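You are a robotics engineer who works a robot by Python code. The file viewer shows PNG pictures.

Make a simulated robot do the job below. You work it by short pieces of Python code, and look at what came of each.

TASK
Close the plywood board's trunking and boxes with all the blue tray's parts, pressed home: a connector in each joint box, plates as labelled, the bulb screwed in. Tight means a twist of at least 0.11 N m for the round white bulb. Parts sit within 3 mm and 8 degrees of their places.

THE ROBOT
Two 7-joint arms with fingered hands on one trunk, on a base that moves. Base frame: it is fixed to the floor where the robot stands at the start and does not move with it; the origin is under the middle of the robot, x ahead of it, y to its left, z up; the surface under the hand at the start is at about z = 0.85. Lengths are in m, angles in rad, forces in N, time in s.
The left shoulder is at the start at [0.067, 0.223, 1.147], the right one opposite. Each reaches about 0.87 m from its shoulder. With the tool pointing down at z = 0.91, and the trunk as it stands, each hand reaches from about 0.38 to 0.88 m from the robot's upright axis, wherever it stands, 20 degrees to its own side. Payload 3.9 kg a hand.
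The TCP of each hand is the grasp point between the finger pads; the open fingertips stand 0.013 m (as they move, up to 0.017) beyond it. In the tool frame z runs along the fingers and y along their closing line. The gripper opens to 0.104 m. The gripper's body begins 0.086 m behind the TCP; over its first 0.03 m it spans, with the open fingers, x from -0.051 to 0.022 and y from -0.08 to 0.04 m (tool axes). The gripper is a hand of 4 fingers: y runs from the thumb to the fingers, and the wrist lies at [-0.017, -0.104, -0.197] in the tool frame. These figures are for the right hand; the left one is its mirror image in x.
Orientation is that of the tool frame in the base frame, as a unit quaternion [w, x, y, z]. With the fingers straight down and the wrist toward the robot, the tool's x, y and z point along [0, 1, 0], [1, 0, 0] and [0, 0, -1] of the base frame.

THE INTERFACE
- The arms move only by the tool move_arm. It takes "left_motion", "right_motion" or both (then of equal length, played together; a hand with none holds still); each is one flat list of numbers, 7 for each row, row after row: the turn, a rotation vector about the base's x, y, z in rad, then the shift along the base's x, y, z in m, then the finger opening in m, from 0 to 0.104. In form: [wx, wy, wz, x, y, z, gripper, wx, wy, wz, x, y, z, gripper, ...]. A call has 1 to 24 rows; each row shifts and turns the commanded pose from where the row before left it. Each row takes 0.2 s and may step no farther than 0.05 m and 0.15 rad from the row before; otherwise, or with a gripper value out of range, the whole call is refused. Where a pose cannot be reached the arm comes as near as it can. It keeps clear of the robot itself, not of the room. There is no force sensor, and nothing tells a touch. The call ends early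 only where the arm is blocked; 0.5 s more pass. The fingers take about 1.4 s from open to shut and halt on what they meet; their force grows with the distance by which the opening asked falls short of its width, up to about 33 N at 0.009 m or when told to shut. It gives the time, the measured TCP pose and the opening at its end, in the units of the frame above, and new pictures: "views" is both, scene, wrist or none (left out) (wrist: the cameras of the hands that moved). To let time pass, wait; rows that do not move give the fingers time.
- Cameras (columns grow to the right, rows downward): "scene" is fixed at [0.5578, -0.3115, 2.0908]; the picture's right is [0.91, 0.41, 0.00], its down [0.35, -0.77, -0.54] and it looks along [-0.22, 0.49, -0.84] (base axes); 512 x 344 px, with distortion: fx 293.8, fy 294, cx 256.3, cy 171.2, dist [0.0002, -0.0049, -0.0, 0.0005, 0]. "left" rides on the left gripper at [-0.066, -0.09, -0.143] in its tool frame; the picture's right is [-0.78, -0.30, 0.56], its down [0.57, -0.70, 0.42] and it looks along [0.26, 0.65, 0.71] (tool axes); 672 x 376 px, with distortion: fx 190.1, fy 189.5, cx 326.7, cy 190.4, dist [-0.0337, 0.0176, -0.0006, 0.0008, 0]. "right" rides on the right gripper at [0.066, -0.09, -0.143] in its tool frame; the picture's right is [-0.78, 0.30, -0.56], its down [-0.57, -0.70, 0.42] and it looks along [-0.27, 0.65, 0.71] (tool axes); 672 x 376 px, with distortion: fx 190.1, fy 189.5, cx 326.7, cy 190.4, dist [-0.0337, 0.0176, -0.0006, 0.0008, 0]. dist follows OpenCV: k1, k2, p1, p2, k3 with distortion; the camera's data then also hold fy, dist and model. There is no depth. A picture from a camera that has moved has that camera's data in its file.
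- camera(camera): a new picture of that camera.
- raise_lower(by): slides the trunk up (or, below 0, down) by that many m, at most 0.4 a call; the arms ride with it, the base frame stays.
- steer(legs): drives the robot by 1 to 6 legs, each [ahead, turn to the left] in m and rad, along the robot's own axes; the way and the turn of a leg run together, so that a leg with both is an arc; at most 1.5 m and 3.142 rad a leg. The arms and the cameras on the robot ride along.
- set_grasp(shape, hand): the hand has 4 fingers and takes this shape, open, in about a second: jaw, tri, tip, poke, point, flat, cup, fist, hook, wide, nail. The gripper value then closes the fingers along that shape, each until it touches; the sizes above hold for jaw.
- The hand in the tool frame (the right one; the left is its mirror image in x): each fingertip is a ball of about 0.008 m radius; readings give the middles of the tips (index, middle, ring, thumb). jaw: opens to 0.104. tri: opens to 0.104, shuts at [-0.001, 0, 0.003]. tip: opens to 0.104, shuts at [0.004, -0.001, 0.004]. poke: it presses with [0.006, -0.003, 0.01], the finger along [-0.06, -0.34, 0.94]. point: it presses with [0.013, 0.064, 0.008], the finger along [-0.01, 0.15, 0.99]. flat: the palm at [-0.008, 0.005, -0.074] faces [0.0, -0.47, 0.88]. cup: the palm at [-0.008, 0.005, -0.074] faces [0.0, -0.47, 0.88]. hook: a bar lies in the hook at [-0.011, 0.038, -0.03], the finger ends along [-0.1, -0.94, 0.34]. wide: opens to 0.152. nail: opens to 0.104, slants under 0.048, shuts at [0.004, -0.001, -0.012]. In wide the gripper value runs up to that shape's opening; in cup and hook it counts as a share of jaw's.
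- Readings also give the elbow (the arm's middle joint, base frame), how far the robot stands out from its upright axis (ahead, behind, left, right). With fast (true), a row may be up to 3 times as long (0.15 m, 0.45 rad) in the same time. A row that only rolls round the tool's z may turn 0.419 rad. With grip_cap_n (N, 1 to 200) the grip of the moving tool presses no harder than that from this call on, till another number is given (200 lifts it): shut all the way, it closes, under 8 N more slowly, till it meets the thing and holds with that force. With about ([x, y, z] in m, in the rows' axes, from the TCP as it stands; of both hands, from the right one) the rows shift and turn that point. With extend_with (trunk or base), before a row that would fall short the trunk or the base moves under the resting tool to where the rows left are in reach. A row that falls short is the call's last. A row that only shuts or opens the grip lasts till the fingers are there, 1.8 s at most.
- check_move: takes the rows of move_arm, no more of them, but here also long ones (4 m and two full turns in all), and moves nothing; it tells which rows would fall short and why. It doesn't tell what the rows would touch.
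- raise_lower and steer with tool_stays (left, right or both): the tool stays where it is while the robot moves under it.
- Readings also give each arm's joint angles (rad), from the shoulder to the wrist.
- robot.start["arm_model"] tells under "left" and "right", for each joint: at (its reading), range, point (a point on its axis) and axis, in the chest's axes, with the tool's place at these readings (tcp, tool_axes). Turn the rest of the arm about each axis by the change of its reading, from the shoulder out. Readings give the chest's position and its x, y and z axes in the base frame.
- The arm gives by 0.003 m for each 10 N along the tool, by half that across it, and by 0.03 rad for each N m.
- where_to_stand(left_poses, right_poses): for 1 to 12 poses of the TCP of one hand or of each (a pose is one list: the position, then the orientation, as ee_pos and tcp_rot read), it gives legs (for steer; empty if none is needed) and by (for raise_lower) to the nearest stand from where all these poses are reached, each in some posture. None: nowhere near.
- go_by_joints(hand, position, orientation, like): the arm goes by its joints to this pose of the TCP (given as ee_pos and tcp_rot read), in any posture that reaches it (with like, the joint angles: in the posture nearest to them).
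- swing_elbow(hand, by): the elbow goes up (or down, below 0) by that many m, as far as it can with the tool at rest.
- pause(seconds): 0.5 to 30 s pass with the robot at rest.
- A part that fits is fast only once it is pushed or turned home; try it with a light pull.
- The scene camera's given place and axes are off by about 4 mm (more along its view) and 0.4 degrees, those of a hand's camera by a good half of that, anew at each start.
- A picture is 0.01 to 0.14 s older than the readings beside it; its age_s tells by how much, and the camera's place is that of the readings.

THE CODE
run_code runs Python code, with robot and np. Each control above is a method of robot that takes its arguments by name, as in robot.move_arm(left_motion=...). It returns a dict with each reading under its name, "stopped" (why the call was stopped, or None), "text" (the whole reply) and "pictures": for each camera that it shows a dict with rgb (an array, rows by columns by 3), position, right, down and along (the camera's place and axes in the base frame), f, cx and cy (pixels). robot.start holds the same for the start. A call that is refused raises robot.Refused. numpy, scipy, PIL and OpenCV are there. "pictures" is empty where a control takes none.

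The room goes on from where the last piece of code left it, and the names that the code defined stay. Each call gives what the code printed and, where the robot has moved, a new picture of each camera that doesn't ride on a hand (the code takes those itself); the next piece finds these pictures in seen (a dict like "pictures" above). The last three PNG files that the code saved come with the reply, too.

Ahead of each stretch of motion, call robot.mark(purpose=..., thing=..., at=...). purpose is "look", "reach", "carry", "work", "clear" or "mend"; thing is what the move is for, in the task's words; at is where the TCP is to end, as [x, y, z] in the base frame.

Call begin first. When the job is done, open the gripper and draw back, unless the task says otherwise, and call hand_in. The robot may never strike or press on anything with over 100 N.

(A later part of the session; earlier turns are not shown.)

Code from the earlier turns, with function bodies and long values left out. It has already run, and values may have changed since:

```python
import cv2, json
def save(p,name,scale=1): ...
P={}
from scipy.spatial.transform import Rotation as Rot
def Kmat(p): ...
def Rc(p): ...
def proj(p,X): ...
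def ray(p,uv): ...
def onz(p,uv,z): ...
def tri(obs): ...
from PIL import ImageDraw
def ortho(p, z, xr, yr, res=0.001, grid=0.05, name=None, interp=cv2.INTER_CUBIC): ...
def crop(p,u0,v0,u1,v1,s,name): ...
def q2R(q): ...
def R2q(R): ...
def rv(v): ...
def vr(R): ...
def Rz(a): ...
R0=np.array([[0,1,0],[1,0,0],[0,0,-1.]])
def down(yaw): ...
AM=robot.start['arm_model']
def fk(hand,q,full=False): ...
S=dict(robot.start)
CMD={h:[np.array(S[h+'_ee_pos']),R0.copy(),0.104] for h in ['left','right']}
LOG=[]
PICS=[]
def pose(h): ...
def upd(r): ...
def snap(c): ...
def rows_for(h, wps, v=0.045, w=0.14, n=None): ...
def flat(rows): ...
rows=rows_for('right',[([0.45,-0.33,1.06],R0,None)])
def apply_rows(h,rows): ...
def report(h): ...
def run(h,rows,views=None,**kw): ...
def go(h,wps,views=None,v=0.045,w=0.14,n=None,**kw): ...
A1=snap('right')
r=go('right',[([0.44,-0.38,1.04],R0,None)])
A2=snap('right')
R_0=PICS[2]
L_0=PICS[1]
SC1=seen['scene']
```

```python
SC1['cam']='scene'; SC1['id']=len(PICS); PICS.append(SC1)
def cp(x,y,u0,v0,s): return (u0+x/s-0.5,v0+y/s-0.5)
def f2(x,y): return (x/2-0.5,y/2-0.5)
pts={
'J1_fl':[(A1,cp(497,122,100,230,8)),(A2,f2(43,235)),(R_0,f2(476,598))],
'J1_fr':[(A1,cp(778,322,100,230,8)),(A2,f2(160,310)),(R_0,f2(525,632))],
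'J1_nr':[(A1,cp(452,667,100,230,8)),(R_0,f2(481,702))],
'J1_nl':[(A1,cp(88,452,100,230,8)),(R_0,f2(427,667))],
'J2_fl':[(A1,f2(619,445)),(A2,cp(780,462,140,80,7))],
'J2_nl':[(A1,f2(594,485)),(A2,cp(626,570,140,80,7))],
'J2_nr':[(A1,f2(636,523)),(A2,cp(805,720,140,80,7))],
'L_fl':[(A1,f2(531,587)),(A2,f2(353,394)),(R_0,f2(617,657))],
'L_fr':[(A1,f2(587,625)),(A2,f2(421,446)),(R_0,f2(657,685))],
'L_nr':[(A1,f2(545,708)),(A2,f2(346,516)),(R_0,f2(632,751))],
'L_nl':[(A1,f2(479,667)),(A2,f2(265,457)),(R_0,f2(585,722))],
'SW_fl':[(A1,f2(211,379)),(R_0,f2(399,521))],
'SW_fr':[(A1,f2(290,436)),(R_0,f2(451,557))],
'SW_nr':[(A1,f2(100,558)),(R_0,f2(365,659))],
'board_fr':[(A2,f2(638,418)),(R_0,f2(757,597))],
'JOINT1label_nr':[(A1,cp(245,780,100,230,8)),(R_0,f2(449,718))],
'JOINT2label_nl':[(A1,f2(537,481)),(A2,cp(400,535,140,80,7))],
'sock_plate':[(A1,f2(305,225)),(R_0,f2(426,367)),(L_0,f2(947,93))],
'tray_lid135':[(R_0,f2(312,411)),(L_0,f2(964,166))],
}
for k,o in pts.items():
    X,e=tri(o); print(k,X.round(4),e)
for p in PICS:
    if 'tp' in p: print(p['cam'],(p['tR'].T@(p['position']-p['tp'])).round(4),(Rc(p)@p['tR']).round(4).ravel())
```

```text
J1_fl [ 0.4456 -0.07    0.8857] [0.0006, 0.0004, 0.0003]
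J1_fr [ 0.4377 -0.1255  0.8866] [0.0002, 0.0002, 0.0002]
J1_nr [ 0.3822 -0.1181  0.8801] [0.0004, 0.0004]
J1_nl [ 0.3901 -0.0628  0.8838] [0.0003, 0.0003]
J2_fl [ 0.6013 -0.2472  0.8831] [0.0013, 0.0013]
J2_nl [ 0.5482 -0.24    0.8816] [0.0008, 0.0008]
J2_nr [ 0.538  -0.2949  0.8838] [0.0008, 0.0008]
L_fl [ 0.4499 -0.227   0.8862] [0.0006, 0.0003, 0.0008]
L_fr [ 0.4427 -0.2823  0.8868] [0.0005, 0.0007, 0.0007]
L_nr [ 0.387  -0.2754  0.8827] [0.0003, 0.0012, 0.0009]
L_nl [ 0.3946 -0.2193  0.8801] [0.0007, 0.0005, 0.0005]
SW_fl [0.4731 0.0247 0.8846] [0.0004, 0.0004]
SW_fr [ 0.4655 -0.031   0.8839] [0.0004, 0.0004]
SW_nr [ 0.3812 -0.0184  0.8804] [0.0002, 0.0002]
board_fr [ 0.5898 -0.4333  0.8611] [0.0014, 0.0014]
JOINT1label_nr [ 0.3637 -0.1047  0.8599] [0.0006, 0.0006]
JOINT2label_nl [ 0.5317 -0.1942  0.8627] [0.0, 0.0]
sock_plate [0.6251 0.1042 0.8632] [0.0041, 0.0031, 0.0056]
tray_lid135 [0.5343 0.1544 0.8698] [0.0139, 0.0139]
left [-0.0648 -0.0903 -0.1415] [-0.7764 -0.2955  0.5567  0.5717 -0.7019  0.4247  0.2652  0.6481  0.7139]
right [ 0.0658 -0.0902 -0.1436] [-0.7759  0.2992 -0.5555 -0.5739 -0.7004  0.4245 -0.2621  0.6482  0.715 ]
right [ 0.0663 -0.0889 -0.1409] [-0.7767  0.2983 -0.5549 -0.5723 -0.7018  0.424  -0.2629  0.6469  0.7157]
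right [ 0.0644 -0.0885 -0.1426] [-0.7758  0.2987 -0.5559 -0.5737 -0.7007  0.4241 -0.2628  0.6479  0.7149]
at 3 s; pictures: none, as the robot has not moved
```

```python
from scipy.optimize import least_squares
from scipy.ndimage import map_coordinates, gaussian_filter, gaussian_filter1d
def chan(p,kind='min'):
    key='_ch'+kind
    if key not in p:
        im=np.asarray(p['rgb']).astype(float)
        p[key]={'min':lambda:im.min(2),'gray':lambda:im.mean(2),'red':lambda:im[...,0],'rb':lambda:im[...,0]-im[...,2],'blue':lambda:im[...,2]}[kind]()
    return p[key]
CAL={'left':np.zeros(6),'right':np.zeros(6),'scene':np.zeros(6)}
def cc(p,c=None,d=None):
    # camera corrected: c = (rot deg about camera axes, shift mm along camera axes)
    c=CAL[p['cam']] if c is None else c
    if d is None: d=p.get('d')
    if d is not None: c=c+d
    q=dict(p); R=Rc(p); u,s,vt=np.linalg.svd(R); R=u@vt
    Rn=rv(np.radians(c[:3])).T@R
    q['right'],q['down'],q['along']=Rn; q['position']=p['position']+R.T@c[3:6]*1e-3
    return q
def seg_samples(segs,step=0.003):
    idx=[];ts=[]
    for i,s in enumerate(segs):
        L=np.linalg.norm(np.array(s[1])-s[0]); n=max(2,int(L/step))
        for t in (np.arange(n)+0.5)/n: idx.append(i);ts.append(t)
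    return np.array(idx),np.array(ts)
def seg_pts(segs,idx,ts):
    A=np.array([s[0] for s in segs],float)[idx];B=np.array([s[1] for s in segs],float)[idx]
    return A+(B-A)*ts[:,None],B-A
def handmask(p):
    m=np.zeros(p['rgb'].shape[:2],np.uint8)
    if p['cam'] in('left','right'):
        poly=np.array([(672,170),(590,172),(510,195),(390,140),(318,170),(322,200),(335,205),(318,240),(285,285),(286,316),(325,312),(372,285),(405,262),(465,325),(485,376),(672,376)])
        if p['cam']=='left': poly=np.array([(0,155),(150,180),(265,135),(335,170),(335,200),(340,235),(370,280),(370,310),(330,305),(280,280),(250,250),(195,310),(175,376),(0,376)])
        cv2.fillPoly(m,[poly.astype(np.int32)],1)
    return m
def occluded(C,X,boxes):
    occ=np.zeros(len(X),bool)
    for (c,R,hs) in boxes:
        o=(C-c)@R; e=(X-c)@R; d=e-o
        with np.errstate(divide='ignore',invalid='ignore'):
            t1=(-hs-o)/d;t2=(hs-o)/d
        tn=np.minimum(t1,t2).max(1);tf=np.maximum(t1,t2).min(1)
        L=np.linalg.norm(d,axis=1)
        occ|=(tn<tf)&(tf>0)&((1-tn)*L>0.004)
    return occ
def measure(p,segs,idx,ts,rng=2.5,boxes=(),mask=None,thr=6):
    # seg: (A,B,kind,channel); kind 'r' ridge; '+' brighter on the left of A->B seen from above; '-' darker; 'e' any
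    X,D=seg_pts(segs,idx,ts); uv=proj(p,X); Dn=D/np.linalg.norm(D,axis=1,keepdims=True)
    t=proj(p,X+Dn*1e-4)-uv; t/=np.linalg.norm(t,axis=1,keepdims=True)+1e-12
    n=np.c_[t[:,1],-t[:,0]]
    H,W=p['rgb'].shape[:2]
    ok=(uv[:,0]>4)&(uv[:,0]<W-5)&(uv[:,1]>4)&(uv[:,1]<H-5)
    if mask is not None: ok&=mask[np.clip(uv[:,1],0,H-1).astype(int),np.clip(uv[:,0],0,W-1).astype(int)]==0
    if len(boxes): ok&=~occluded(p['position'],X,boxes)
    s=np.arange(-rng-3,rng+3.01,0.1); out=[]
    for i in np.where(ok)[0]:
        sg=segs[idx[i]]; im=chan(p,sg[3] if len(sg)>3 else 'min')
        pr=0
        for o in(-1,0,1):
            q=uv[i]+s[:,None]*n[i]+o*t[i]
            pr=pr+map_coordinates(im,[q[:,1],q[:,0]],order=1,mode='nearest')/3
        if sg[2]=='r': g=-gaussian_filter1d(pr,8,order=2,truncate=6)*100; g=g-(-gaussian_filter1d(np.ones_like(pr),8,order=2,truncate=6)*100)*pr
        else:
            g=gaussian_filter1d(pr,6,order=1)*10
            g={'+':g,'-':-g,'e':np.abs(g)}[sg[2]]
        w=np.where(np.abs(s)<=rng)[0]; j=w[np.argmax(g[w])]
        if g[j]<thr or j==w[0] or j==w[-1]: continue
        out.append((i,*(uv[i]+s[j]*n[i]),*n[i],g[j]))
    return np.array(out).reshape(-1,6)
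def overlay(p,segs,box=None,s=4,name=None,meas=None,col=(255,0,0)):
    H,W=p['rgb'].shape[:2]
    if box is None:
        uv=proj(p,np.array([q for sg in segs for q in sg[:2]])); uv=uv[uv[:,0]>-1000]
        box=(int(max(0,uv[:,0].min()-15)),int(max(0,uv[:,1].min()-15)),int(min(W,uv[:,0].max()+15)),int(min(H,uv[:,1].max()+15)))
    if s is None: s=max(1,min(12,int(1100/max(box[2]-box[0],box[3]-box[1]))))
    I=crop(p,*box,s,None); D=ImageDraw.Draw(I)
    for sg in segs:
        X=np.linspace(sg[0],sg[1],8); uv=proj(p,X)
        if (uv[:,0]<-1000).any(): continue
        D.line([((u-box[0]+.5)*s,(v-box[1]+.5)*s) for u,v in uv],fill=col,width=1)
    if meas is not None:
        for m in meas:
            x,y=(m[1]-box[0]+.5)*s,(m[2]-box[1]+.5)*s; D.ellipse([x-1,y-1,x+1,y+1],fill=(0,255,0))
    if name: I.save(name)
    return I
BO=np.array([0.45,-0.18,0])
B=dict(yaw=-7.8,a1=0.131,a2=-0.047,a3=-0.021,a4=-0.100,bt=0.080,bj=-0.073,be=-0.176,bsw=0.176,bsup=0.199,bend=0.035,ws=0.0535,wl=0.082,zb=0.884,zt=0.875,wt=0.021,zs=0.861)
def bw(a,b,z,Bp=None):
    Bp=Bp or B
    return BO+Rz(Bp['yaw'])@np.array([a,b,z])
def wb(X): return Rz(B['yaw']).T@(np.asarray(X)-BO)
for k,o in pts.items(): print(k,wb(tri(o)[0]).round(4))
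print(wb(onz(A2,[f2(359,580),f2(475,657),f2(245,698)],0.884)).shape if 0 else [wb(x).round(4) for x in onz(A2,[f2(359,580),f2(475,657),f2(245,698)],0.884)])
print([wb(x).round(4) for x in onz(A1,[cp(375,758,100,230,8),cp(530,845,100,230,8),cp(335,1065,100,230,8),cp(160,980,100,230,8)],0.877)])
```

```text
J1_fl [-0.0193  0.1083  0.8857]
J1_fr [-0.0196  0.0524  0.8866]
J1_nr [-0.0756  0.0521  0.8801]
J1_nl [-0.0752  0.108   0.8838]
J2_fl [ 0.159  -0.0461  0.8831]
J2_nl [ 0.1054 -0.0461  0.8816]
J2_nr [ 0.1027 -0.1019  0.8838]
L_fl [ 0.0063 -0.0466  0.8862]
L_fr [ 0.0067 -0.1024  0.8868]
L_nr [-0.0494 -0.103   0.8827]
L_nl [-0.0496 -0.0464  0.8801]
SW_fl [-0.0049  0.206   0.8846]
SW_fr [-0.0048  0.1497  0.8839]
SW_nr [-0.0901  0.1507  0.8804]
board_fr [ 0.1728 -0.232   0.8611]
JOINT1label_nr [-0.0957  0.0629  0.8599]
JOINT2label_nl [ 0.0828 -0.003   0.8627]
sock_plate [0.1349 0.3054 0.8632]
tray_lid135 [0.0382 0.3427 0.8698]
[array([-0.072 , -0.1351,  0.884 ]), array([-0.0722, -0.2187,  0.884 ]), array([-0.128 , -0.1353,  0.884 ])]
[array([-0.0868,  0.0511,  0.877 ]), array([-0.0865,  0.0262,  0.877 ]), array([-0.1114,  0.0265,  0.877 ]), array([-0.1117,  0.0508,  0.877 ])]
at 3 s; pictures: none, as the robot has not moved
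```

```python
B.update(a1=0.1325,a2=-0.0475,a3=-0.0215,a4=-0.0995,bt=0.080,bj=-0.0745,be=-0.177,bsw=0.178,bend=0.0385)
def board_boxes(Bp): 
    return {'J1':(Bp['a2'],Bp['bt'],Bp['ws'],Bp['ws']),'J2':(Bp['a1'],Bp['bj'],Bp['ws'],Bp['ws']),'L':(Bp['a3'],Bp['bj'],Bp['ws'],Bp['ws']),'SW':(Bp['a2'],Bp['bsw'],Bp['wl'],Bp['ws']),'SO':(Bp['a4'],Bp['be'],Bp['ws'],Bp['wl'])}
def board_trunks(Bp):
    h=0.028;f=0.015
    return {'A':('b',Bp['a1'],Bp['bt']+f,Bp['bsup']-h),'B':('b',Bp['a1'],Bp['bj']+h,Bp['bt']-f),'C':('a',Bp['bt'],Bp['a2']+h,Bp['a1']-f),
            'D':('b',Bp['a2'],Bp['bt']+h,Bp['bsw']-h),'E':('a',Bp['bj'],Bp['a3']+h,Bp['a1']-h),'F':('b',Bp['a1'],Bp['be']+f,Bp['bj']-h),
            'G':('a',Bp['be'],Bp['a4']+h,Bp['a1']-f),'H':('b',Bp['a4'],Bp['be']+0.042,Bp['bend']-f)}
def board_segs(Bp,skip=()):
    segs=[]
    for k,(a,b,wa,wbb) in board_boxes(Bp).items():
        if k in skip: continue
        z=Bp['zb'];m=0.004
        for sg in(-1,1):
            segs.append((bw(a+sg*wa/2,b-wbb/2+m,z,Bp),bw(a+sg*wa/2,b+wbb/2-m,z,Bp),'r','min',k))
            segs.append((bw(a-wa/2+m,b+sg*wbb/2,z,Bp),bw(a+wa/2-m,b+sg*wbb/2,z,Bp),'r','min',k))
    for k,(ax,c,s0,s1) in board_trunks(Bp).items():
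        if k in skip: continue
        for sg in(-1,1):
            o=c+sg*Bp['wt']/2;z=Bp['zt']
            segs.append((bw(o,s0+.004,z,Bp),bw(o,s1-.004,z,Bp),'r','min',k) if ax=='b' else (bw(s0+.004,o,z,Bp),bw(s1-.004,o,z,Bp),'r','min',k))
    return segs
def board_occ():
    R=Rz(B['yaw']); o=[]
    for k,(a,b,wa,wbb) in board_boxes(B).items(): o.append((bw(a,b,B['zb']-0.012),R,np.array([wa/2+.002,wbb/2+.002,0.012])))
    o.append((bw(B['a1'],B['bsup'],0.875),R,np.array([.029,.029,.02])))
    return o
def fit_board(pics,keys,cal=(),iters=((3.5,),(2.5,),(1.5,)),perpic=True,verbose=True):
    for (rng,) in iters:
        M=[]
        for p in pics:
            skip=p.get('skip',()); segs=board_segs(B,skip); idx,ts=seg_samples(segs)
            m=measure(cc(p),segs,idx,ts,rng,board_occ(),p.get('mask',handmask(p)),thr=5); i=m[:,0].astype(int); M.append((idx[i],ts[i],m,skip)); p['meas']=m
        def unpack(x):
            Bp=dict(B)
            for j,k in enumerate(keys): Bp[k]=x[j]*(1 if k=='yaw' else 1e-3)
            o=len(keys); C=dict(CAL)
            for c in cal: C[c]=x[o:o+6]; o+=6
            return Bp,C,x[o:].reshape(-1,6)
        def res(x):
            Bp,C,dd=unpack(x); r=[]
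            for j,(p,(idx,ts,m,skip)) in enumerate(zip(pics,M)):
                X,_=seg_pts(board_segs(Bp,skip),idx,ts)
                e=((proj(cc(p,C[p['cam']],dd[j]),X)-m[:,1:3])*m[:,3:5]).sum(1)
                e=np.sign(e)*np.sqrt(2*0.3**2*(np.sqrt(1+(e/0.3)**2)-1))
                r.append(e/0.8)
            for c in cal: r.append(C[c]/(np.array([.3,.3,.3,3,3,5]) if c=='scene' else np.array([.2,.2,.2,1.5,1.5,2.])))
            r.append((dd/np.array([.04,.04,.04,.4,.4,.4])).ravel())
            return np.concatenate(r)
        x0=np.r_[[B[k]*(1 if k=='yaw' else 1e3) for k in keys],np.concatenate([CAL[c] for c in cal]) if cal else [],np.concatenate([p.get('d',np.zeros(6)) for p in pics])]
        sol=least_squares(res,x0)
        Bp,C,dd=unpack(sol.x); B.update(Bp); CAL.update(C)
        for p,d in zip(pics,dd): p['d']=d
    if verbose:
        cov=np.linalg.inv(sol.jac.T@sol.jac)
        print('rms',np.sqrt(np.mean(sol.fun**2))*0.8,[len(m[0]) for m in M])
        print({k:(round(float(sol.x[j]),2),round(float(np.sqrt(cov[j,j])),2)) for j,k in enumerate(keys)})
        for c in cal: print(c,CAL[c].round(2))
        print(dd.round(2))
BK=['yaw','a1','a2','a3','a4','bt','bj','be','bsw','ws','wl','zb','zt','wt']
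fit_board([R_0,A1,A2],BK,cal=['right'])
overlay(cc(A1),board_segs(B),(0,130,360,376),4,'a.png',A1['meas'])
overlay(cc(A2),board_segs(B),(0,40,330,376),4,'b.png',A2['meas'])
overlay(cc(SC1),board_segs(B),(180,230,330,344),8,'c.png')
```

```text
rms 0.14896548537742257 [486, 561, 712]
{'yaw': (-7.86, 0.11), 'a1': (129.71, 1.98), 'a2': (-47.8, 1.88), 'a3': (-21.9, 1.89), 'a4': (-100.32, 1.9), 'bt': (79.8, 1.58), 'bj': (-75.51, 1.58), 'be': (-176.91, 1.63), 'bsw': (177.02, 1.6), 'ws': (53.28, 0.14), 'wl': (81.67, 0.26), 'zb': (886.25, 1.92), 'zt': (874.01, 1.94), 'wt': (19.8, 0.08)}
right [-0.1   0.02  0.06 -0.01 -0.01 -0.01]
[[ 0.   -0.01 -0.   -0.14 -0.01  0.12]
 [-0.01  0.01 -0.    0.26 -0.01 -0.44]
 [ 0.    0.    0.   -0.12  0.02  0.32]]
at 3 s; pictures: a.png, b.png, c.png
```

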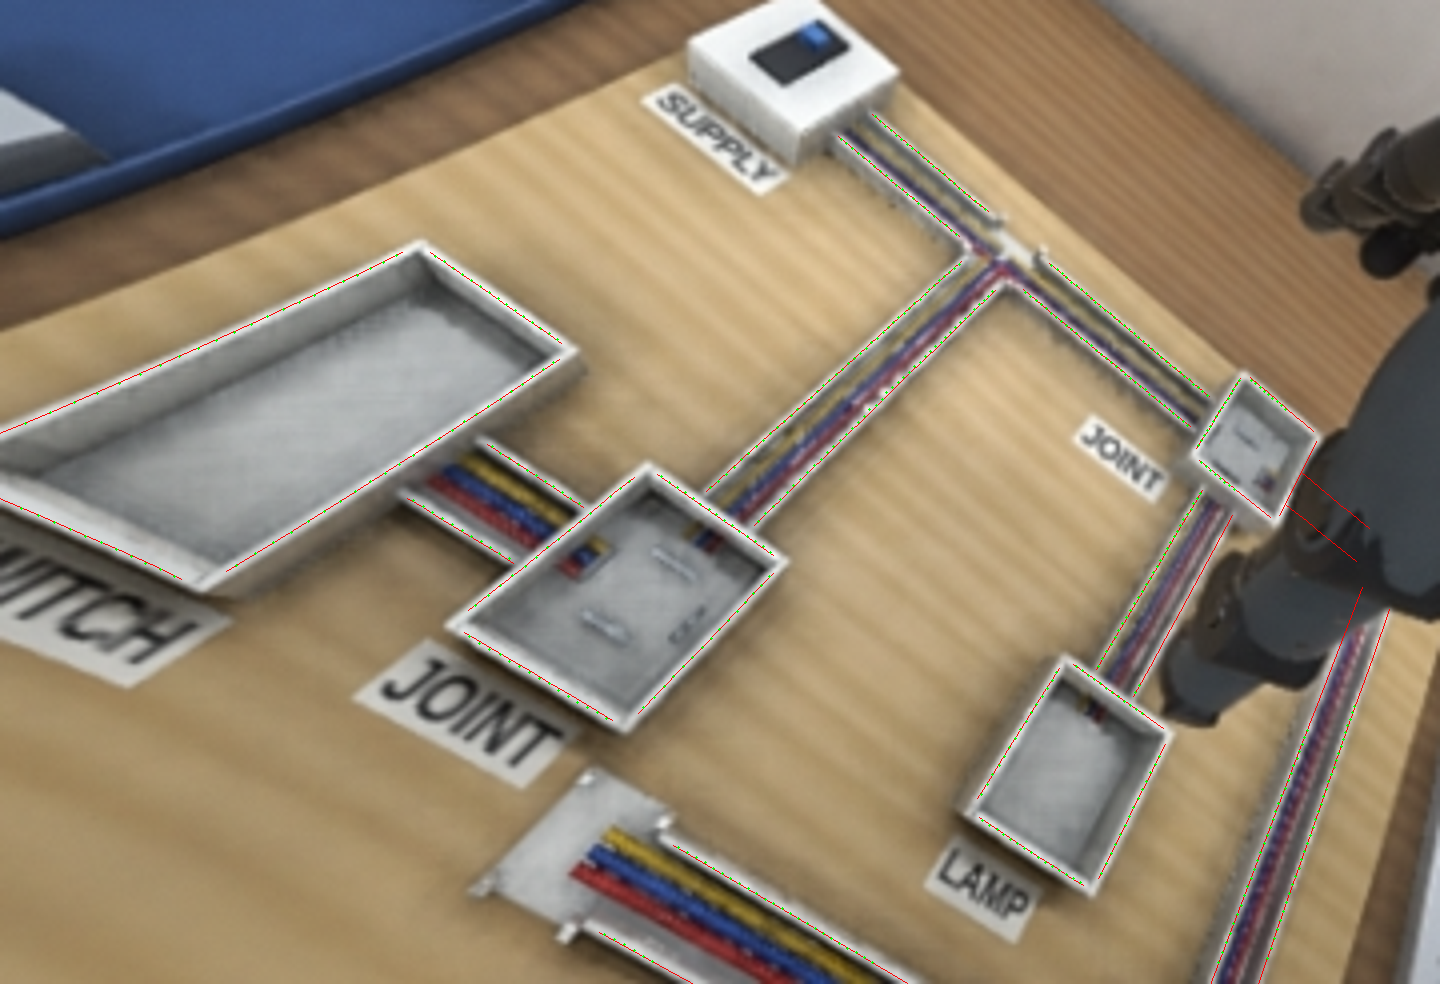

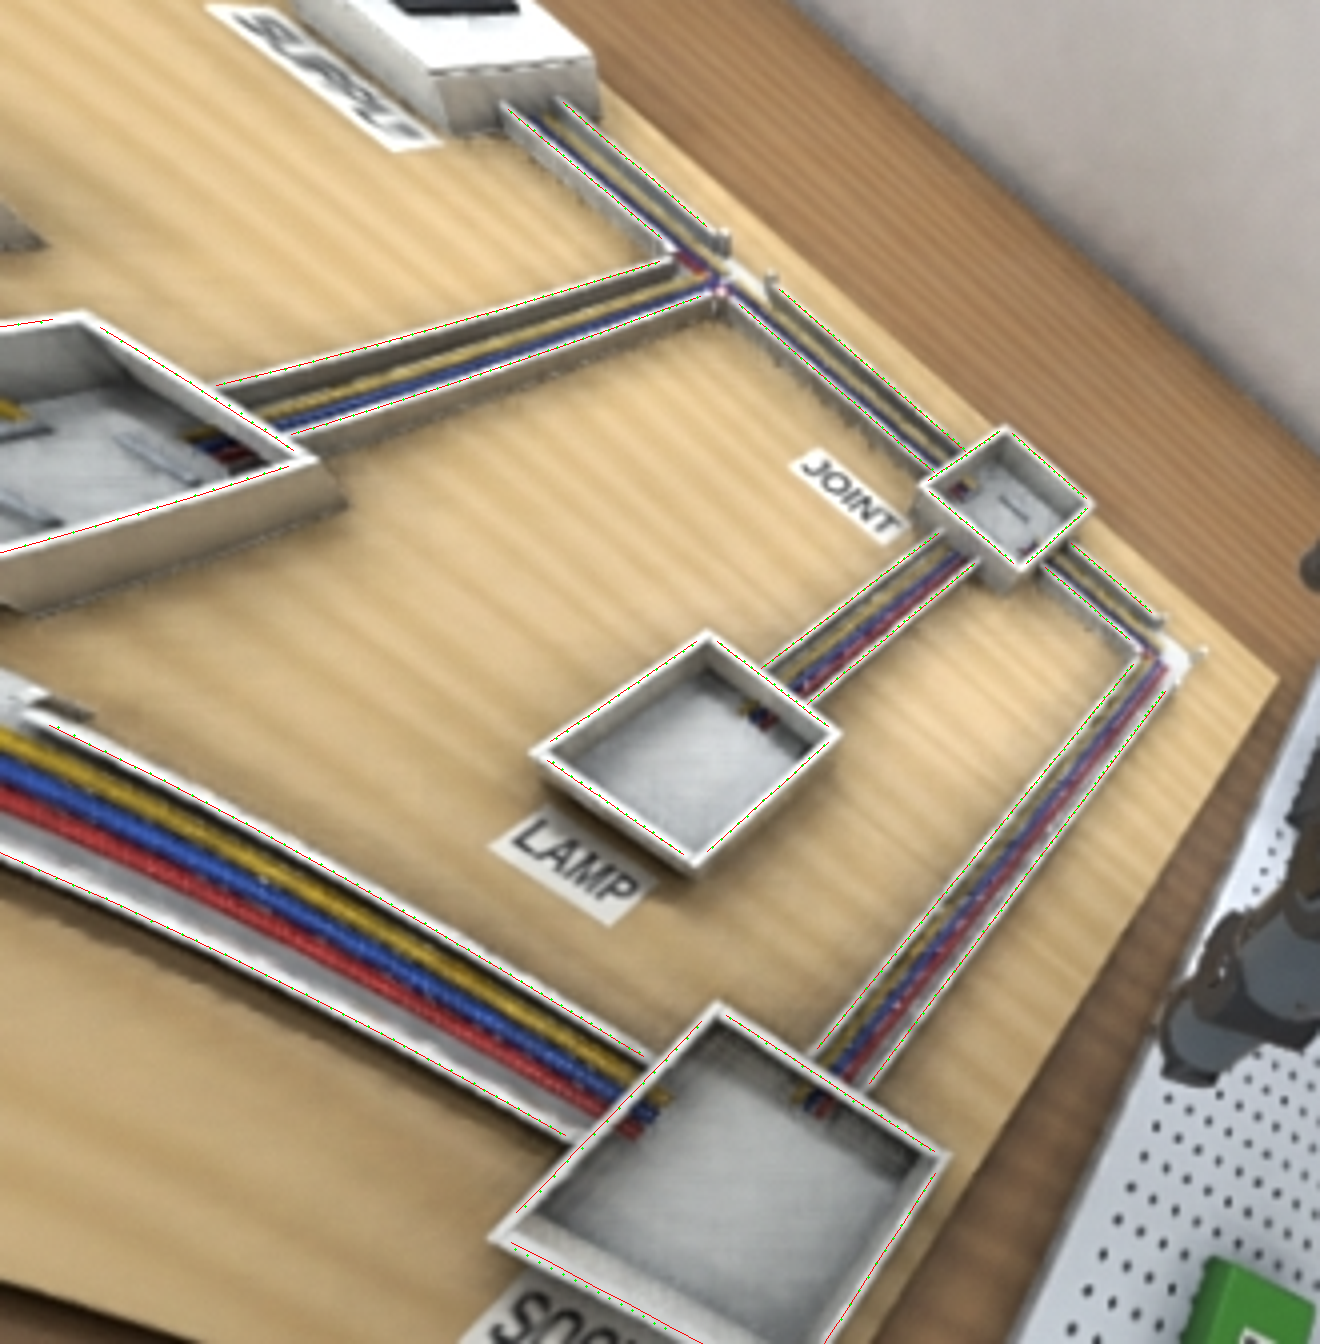

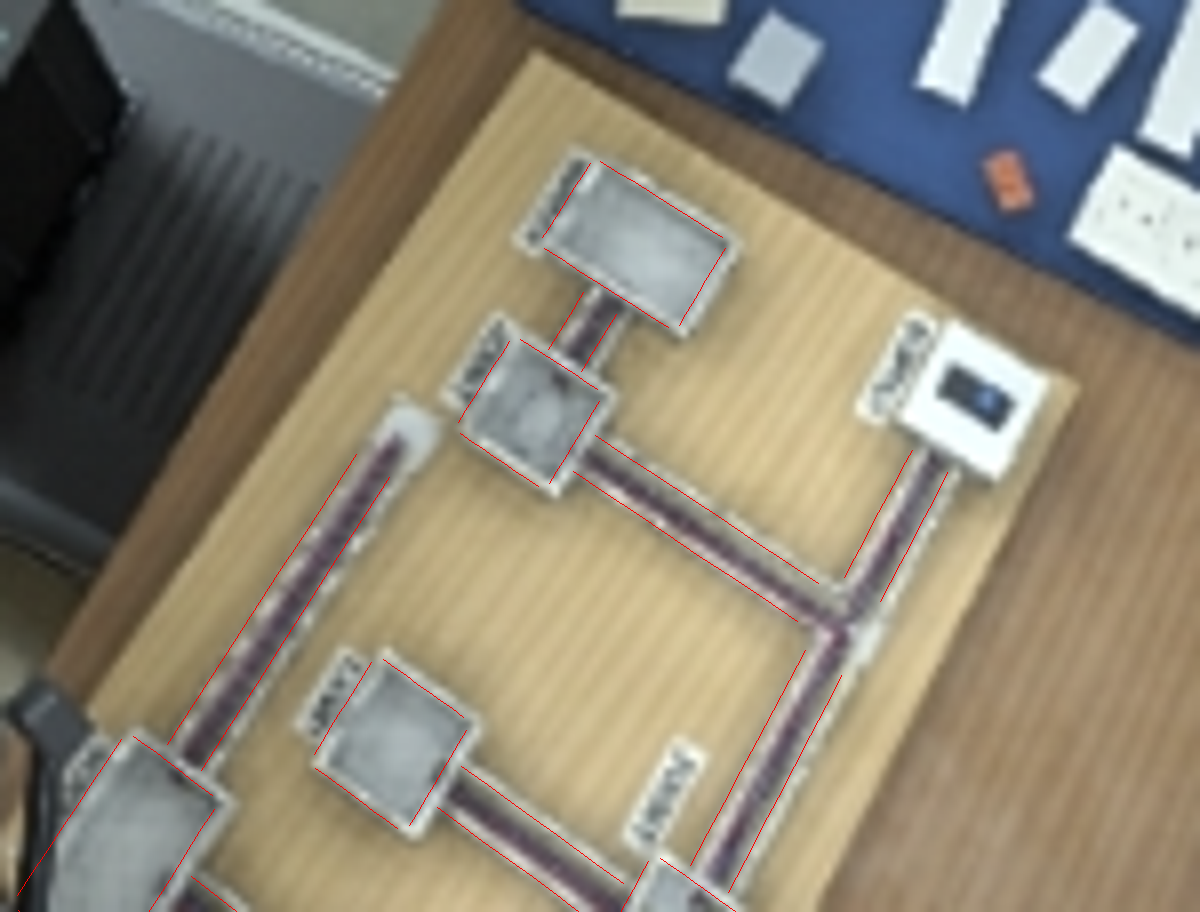

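```python
CAL['scene']=np.array([0.1,-0.3,0,0,0,0.])
e0=proj(cc(SC1,np.zeros(6)),bw(B['a2'],B['bt'],B['zb']));e1=proj(cc(SC1),bw(B['a2'],B['bt'],B['zb']));print(e1-e0)
fit_board([R_0,A1,A2,SC1],BK,cal=['right','scene'],iters=((2,),(1.5,),(1.2,)))
crop(R_0,0,30,260,320,4,'a.png')
crop(L_0,290,20,672,350,4,'b.png')
crop(A1,0,0,210,190,6,'c.png')
```

```text
[1.53357511 0.5659455 ]
rms 0.16124719547889027 [486, 561, 711, 606]
{'yaw': (-7.87, 0.11), 'a1': (129.76, 1.81), 'a2': (-47.69, 1.72), 'a3': (-21.79, 1.72), 'a4': (-100.17, 1.73), 'bt': (79.76, 1.31), 'bj': (-75.53, 1.31), 'be': (-176.88, 1.36), 'bsw': (177.0, 1.34), 'ws': (53.26, 0.14), 'wl': (81.64, 0.25), 'zb': (886.12, 1.86), 'zt': (873.89, 1.89), 'wt': (19.74, 0.08)}
right [-0.11  0.01  0.06 -0.02 -0.05  0.27]
scene [ 0.   -0.21 -0.01 -0.43 -0.43 -0.56]
[[ 0.   -0.01 -0.   -0.12 -0.03  0.14]
 [-0.01  0.01  0.    0.28 -0.01 -0.45]
 [ 0.    0.    0.   -0.16  0.03  0.32]
 [ 0.   -0.   -0.   -0.01 -0.01 -0.  ]]
at 3 s; pictures: a.png, b.png, c.png
```

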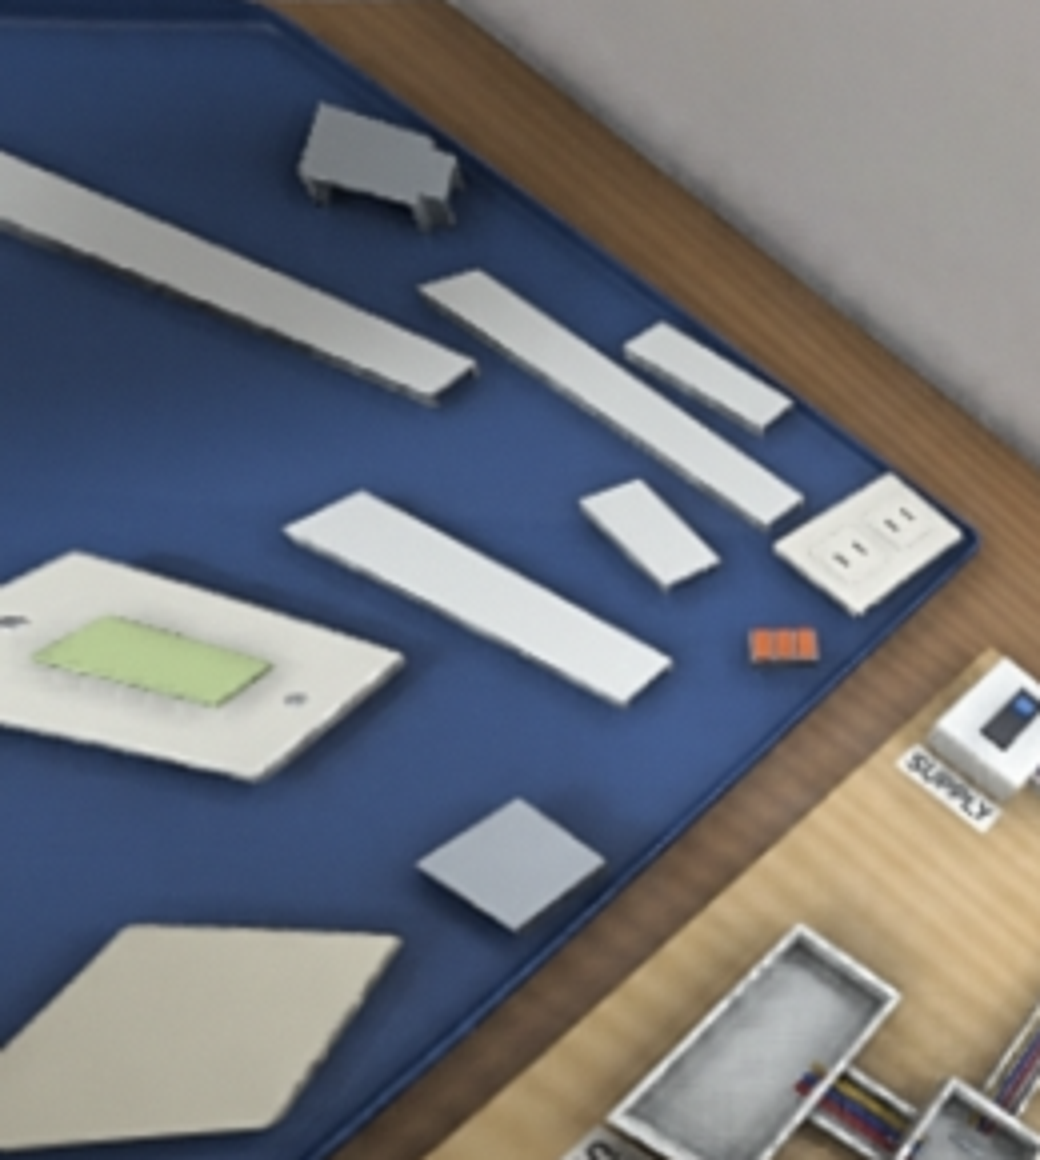

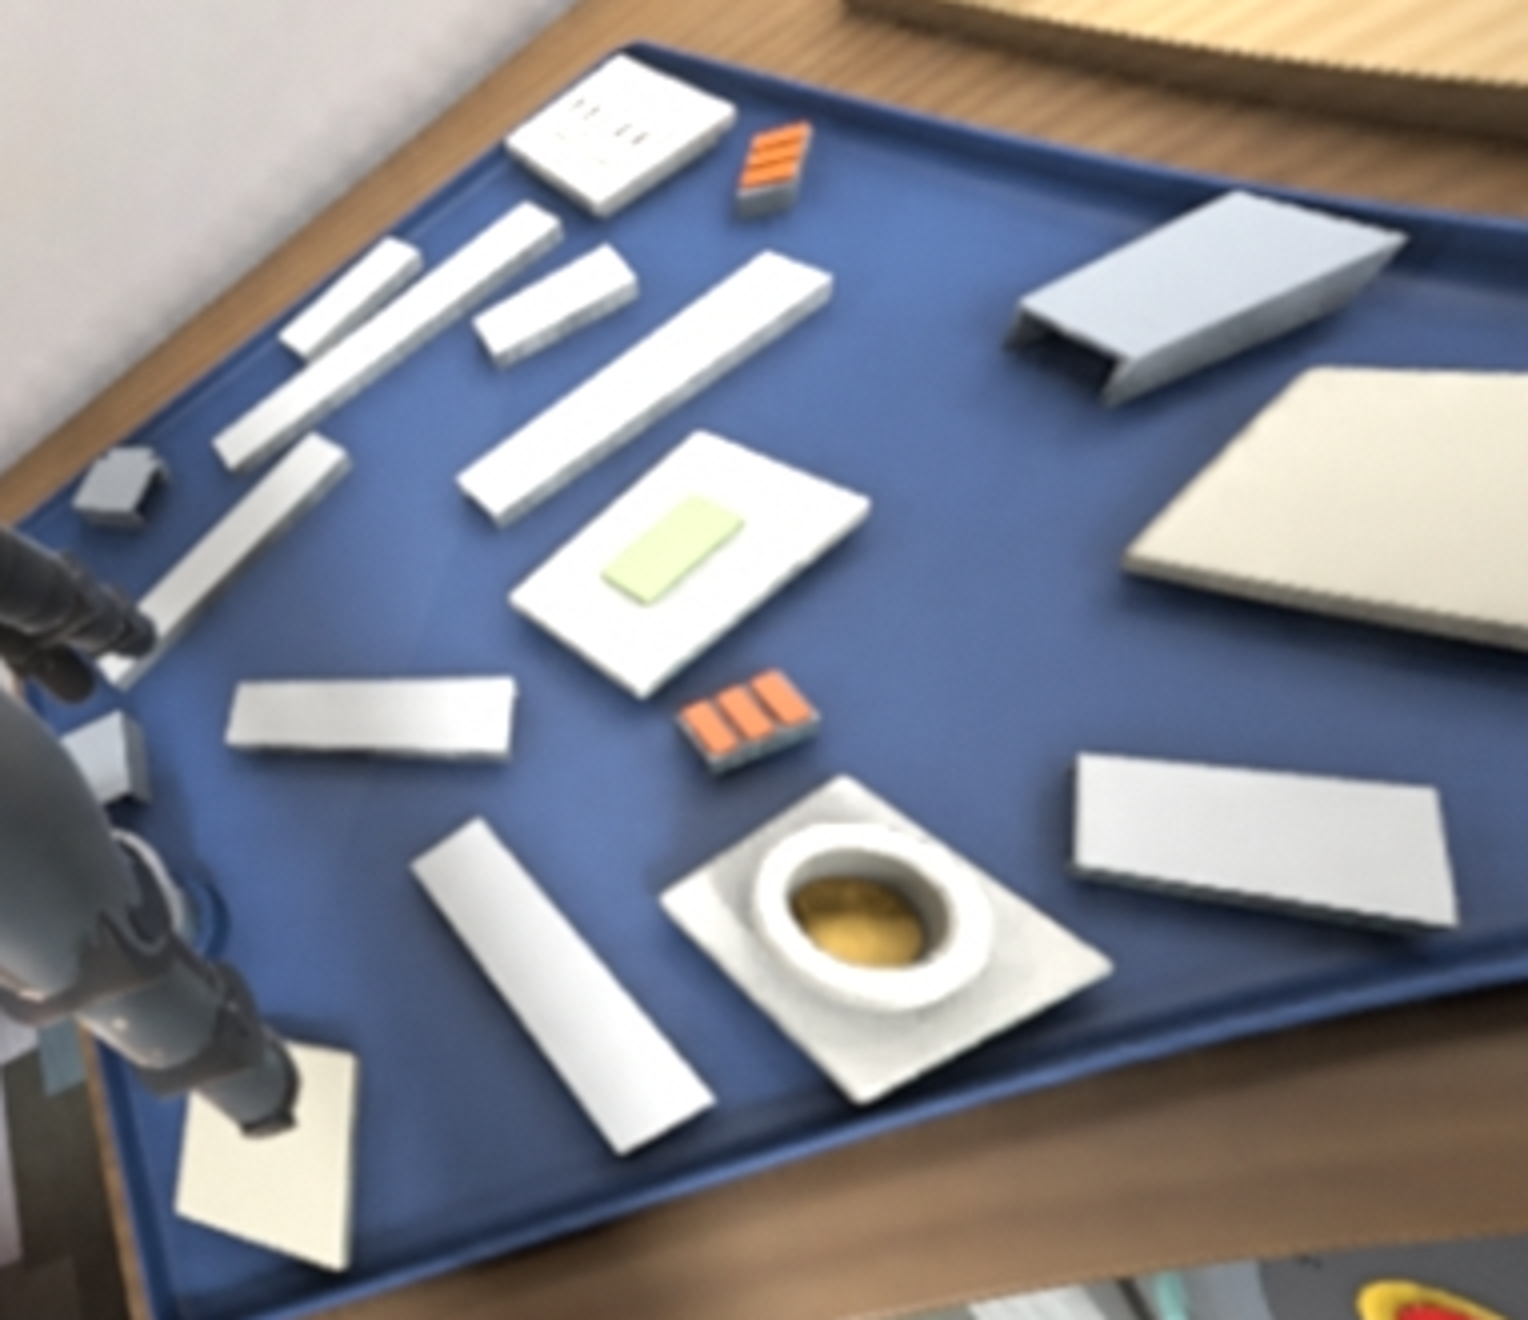

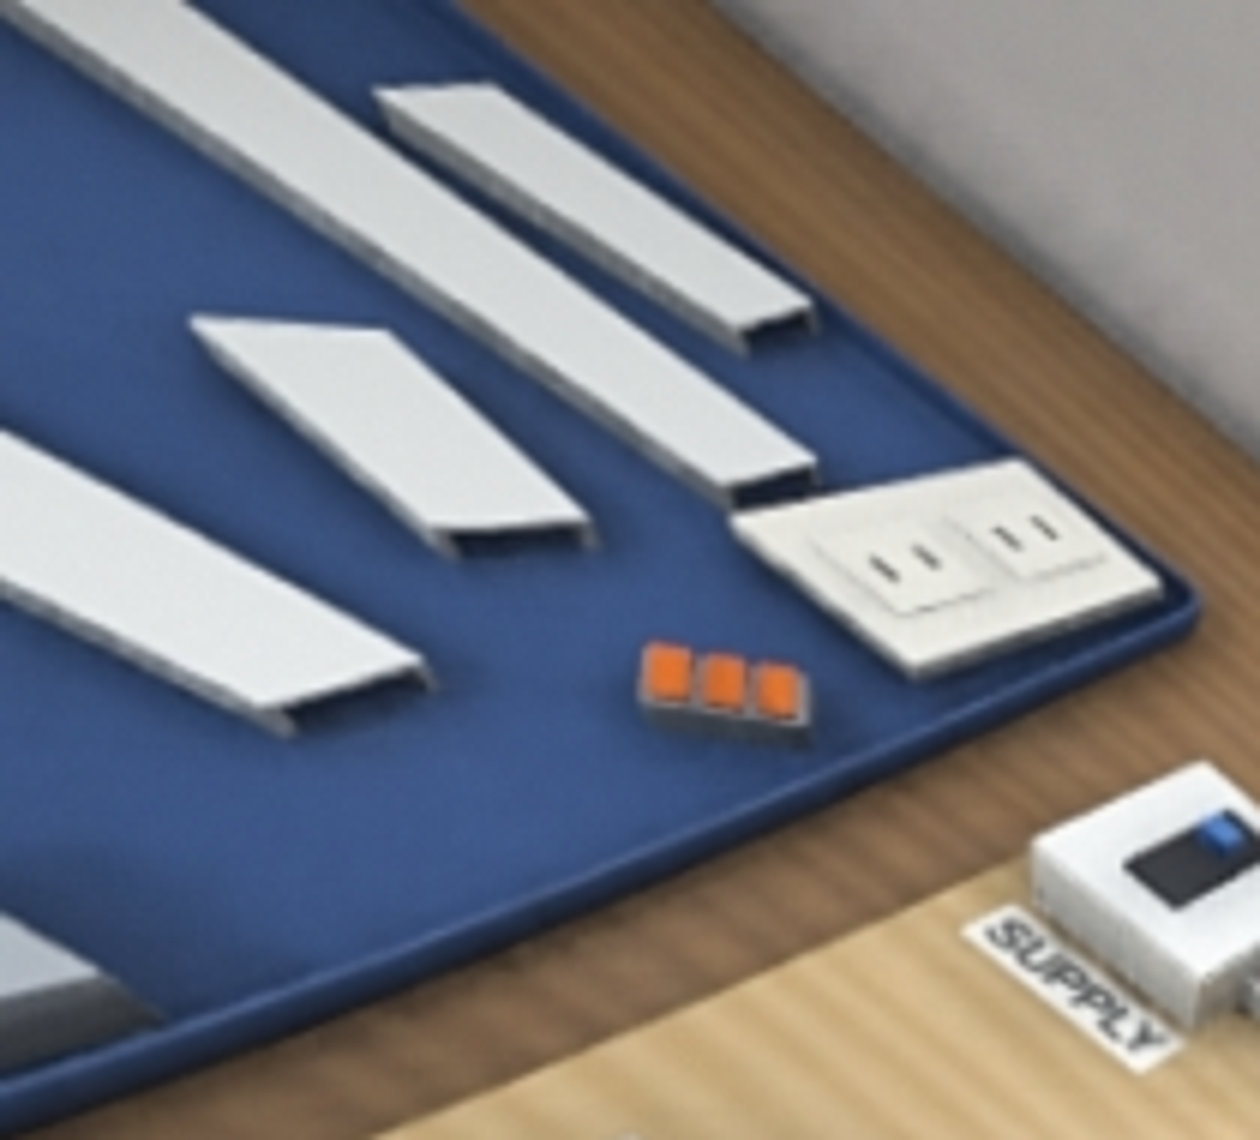

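```python
# parts: x,y,yaw(long axis),L,W,ztop,h
PT={
'lidA':dict(x=.706,y=.257,yaw=93,L=.076,W=.027,z=.861,h=.008,k='lid'),
'lidG':dict(x=.662,y=.266,yaw=88,L=.187,W=.027,z=.861,h=.008,k='lid'),
'lidH':dict(x=.605,y=.390,yaw=100.5,L=.160,W=.027,z=.861,h=.008,k='lid'),
'lidF':dict(x=.604,y=.205,yaw=77,L=.057,W=.027,z=.861,h=.008,k='lid'),
'lidC':dict(x=.538,y=.218,yaw=90,L=.134,W=.027,z=.861,h=.008,k='lid'),
'lidB':dict(x=.487,y=.373,yaw=53,L=.110,W=.027,z=.861,h=.008,k='lid'),
'lidE':dict(x=.379,y=.368,yaw=4,L=.094,W=.027,z=.861,h=.008,k='lid'),
'lidD':dict(x=.342,y=.230,yaw=45,L=.039,W=.027,z=.861,h=.008,k='lid'),
'sock':dict(x=.674,y=.127,yaw=-6,L=.086,W=.058,z=.863,h=.005,k='plate'),
'switch':dict(x=.467,y=.257,yaw=98,L=.086,W=.058,z=.863,h=.005,k='plate'),
'cov1':dict(x=.379,y=.155,yaw=20,L=.058,W=.058,z=.861,h=.004,k='plate'),
'cov2':dict(x=.369,y=.473,yaw=-34,L=.058,W=.058,z=.861,h=.004,k='plate'),
'holder':dict(x=.353,y=.299,yaw=4,L=.058,W=.058,z=.861,h=.004,k='plate'),
'end':dict(x=.450,y=.129,yaw=83,L=.044,W=.036,z=.872,h=.018,k='fit'),
'con1':dict(x=.412,y=.279,yaw=88,L=.028,W=.018,z=.864,h=.011,k='con'),
'con2':dict(x=.589,y=.120,yaw=-51,L=.028,W=.018,z=.864,h=.011,k='con'),
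}
def part_frame(t):
    R=Rz(t['yaw'])
    if 'rx' in t: R=R@rv(np.radians([t['rx'],t['ry'],0]))
    return np.array([t['x'],t['y'],t['z']]),R
def rect_segs(c,R,L,W,h,C,kind,name='',m=0.002,ch='red',pol='+',vis=None):
    # silhouette of a box whose top middle is c; counter-clockwise from above, inside on the left
    cs=np.array([[L,-W],[L,W],[-L,W],[-L,-W]])/2; segs=[]; V=[]
    for i in range(4):
        a=np.r_[cs[i],0];b=np.r_[cs[(i+1)%4],0]; d=(b-a)/np.linalg.norm(b-a); n=np.array([d[1],-d[0],0])
        facing=((C-c)@R-a)@n>0 if vis is None else vis[i]
        V.append(facing); dz=0
        if facing:
            dz=h
            if kind=='lid' and i%2==0: dz=0.0015
            if kind=='fit': dz=0
        o=np.array([0,0,-dz]); mm=m+(0.002 if facing and i%2==0 and kind=='lid' else 0)
        segs.append((c+R@(a+d*mm+o),c+R@(b-d*mm+o),pol,ch,name+str(i)))
    return segs,V
def part_segs(t,C,name='',vis=None):
    c,R=part_frame(t); return rect_segs(c,R,t['L'],t['W'],t['h'],C,t['k'],name,vis=vis)
def all_part_segs(p): return [s for k,t in PT.items() for s in part_segs(t,p['position'],k)[0]]
overlay(cc(R_0),all_part_segs(R_0),(0,30,260,330),4,'a.png')
overlay(cc(L_0),all_part_segs(L_0),(290,20,672,350),3,'b.png')
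overlay(cc(SC1),all_part_segs(SC1),(240,155,370,280),8,'c.png')
```

```text
at 3 s; pictures: a.png, b.png, c.png
```

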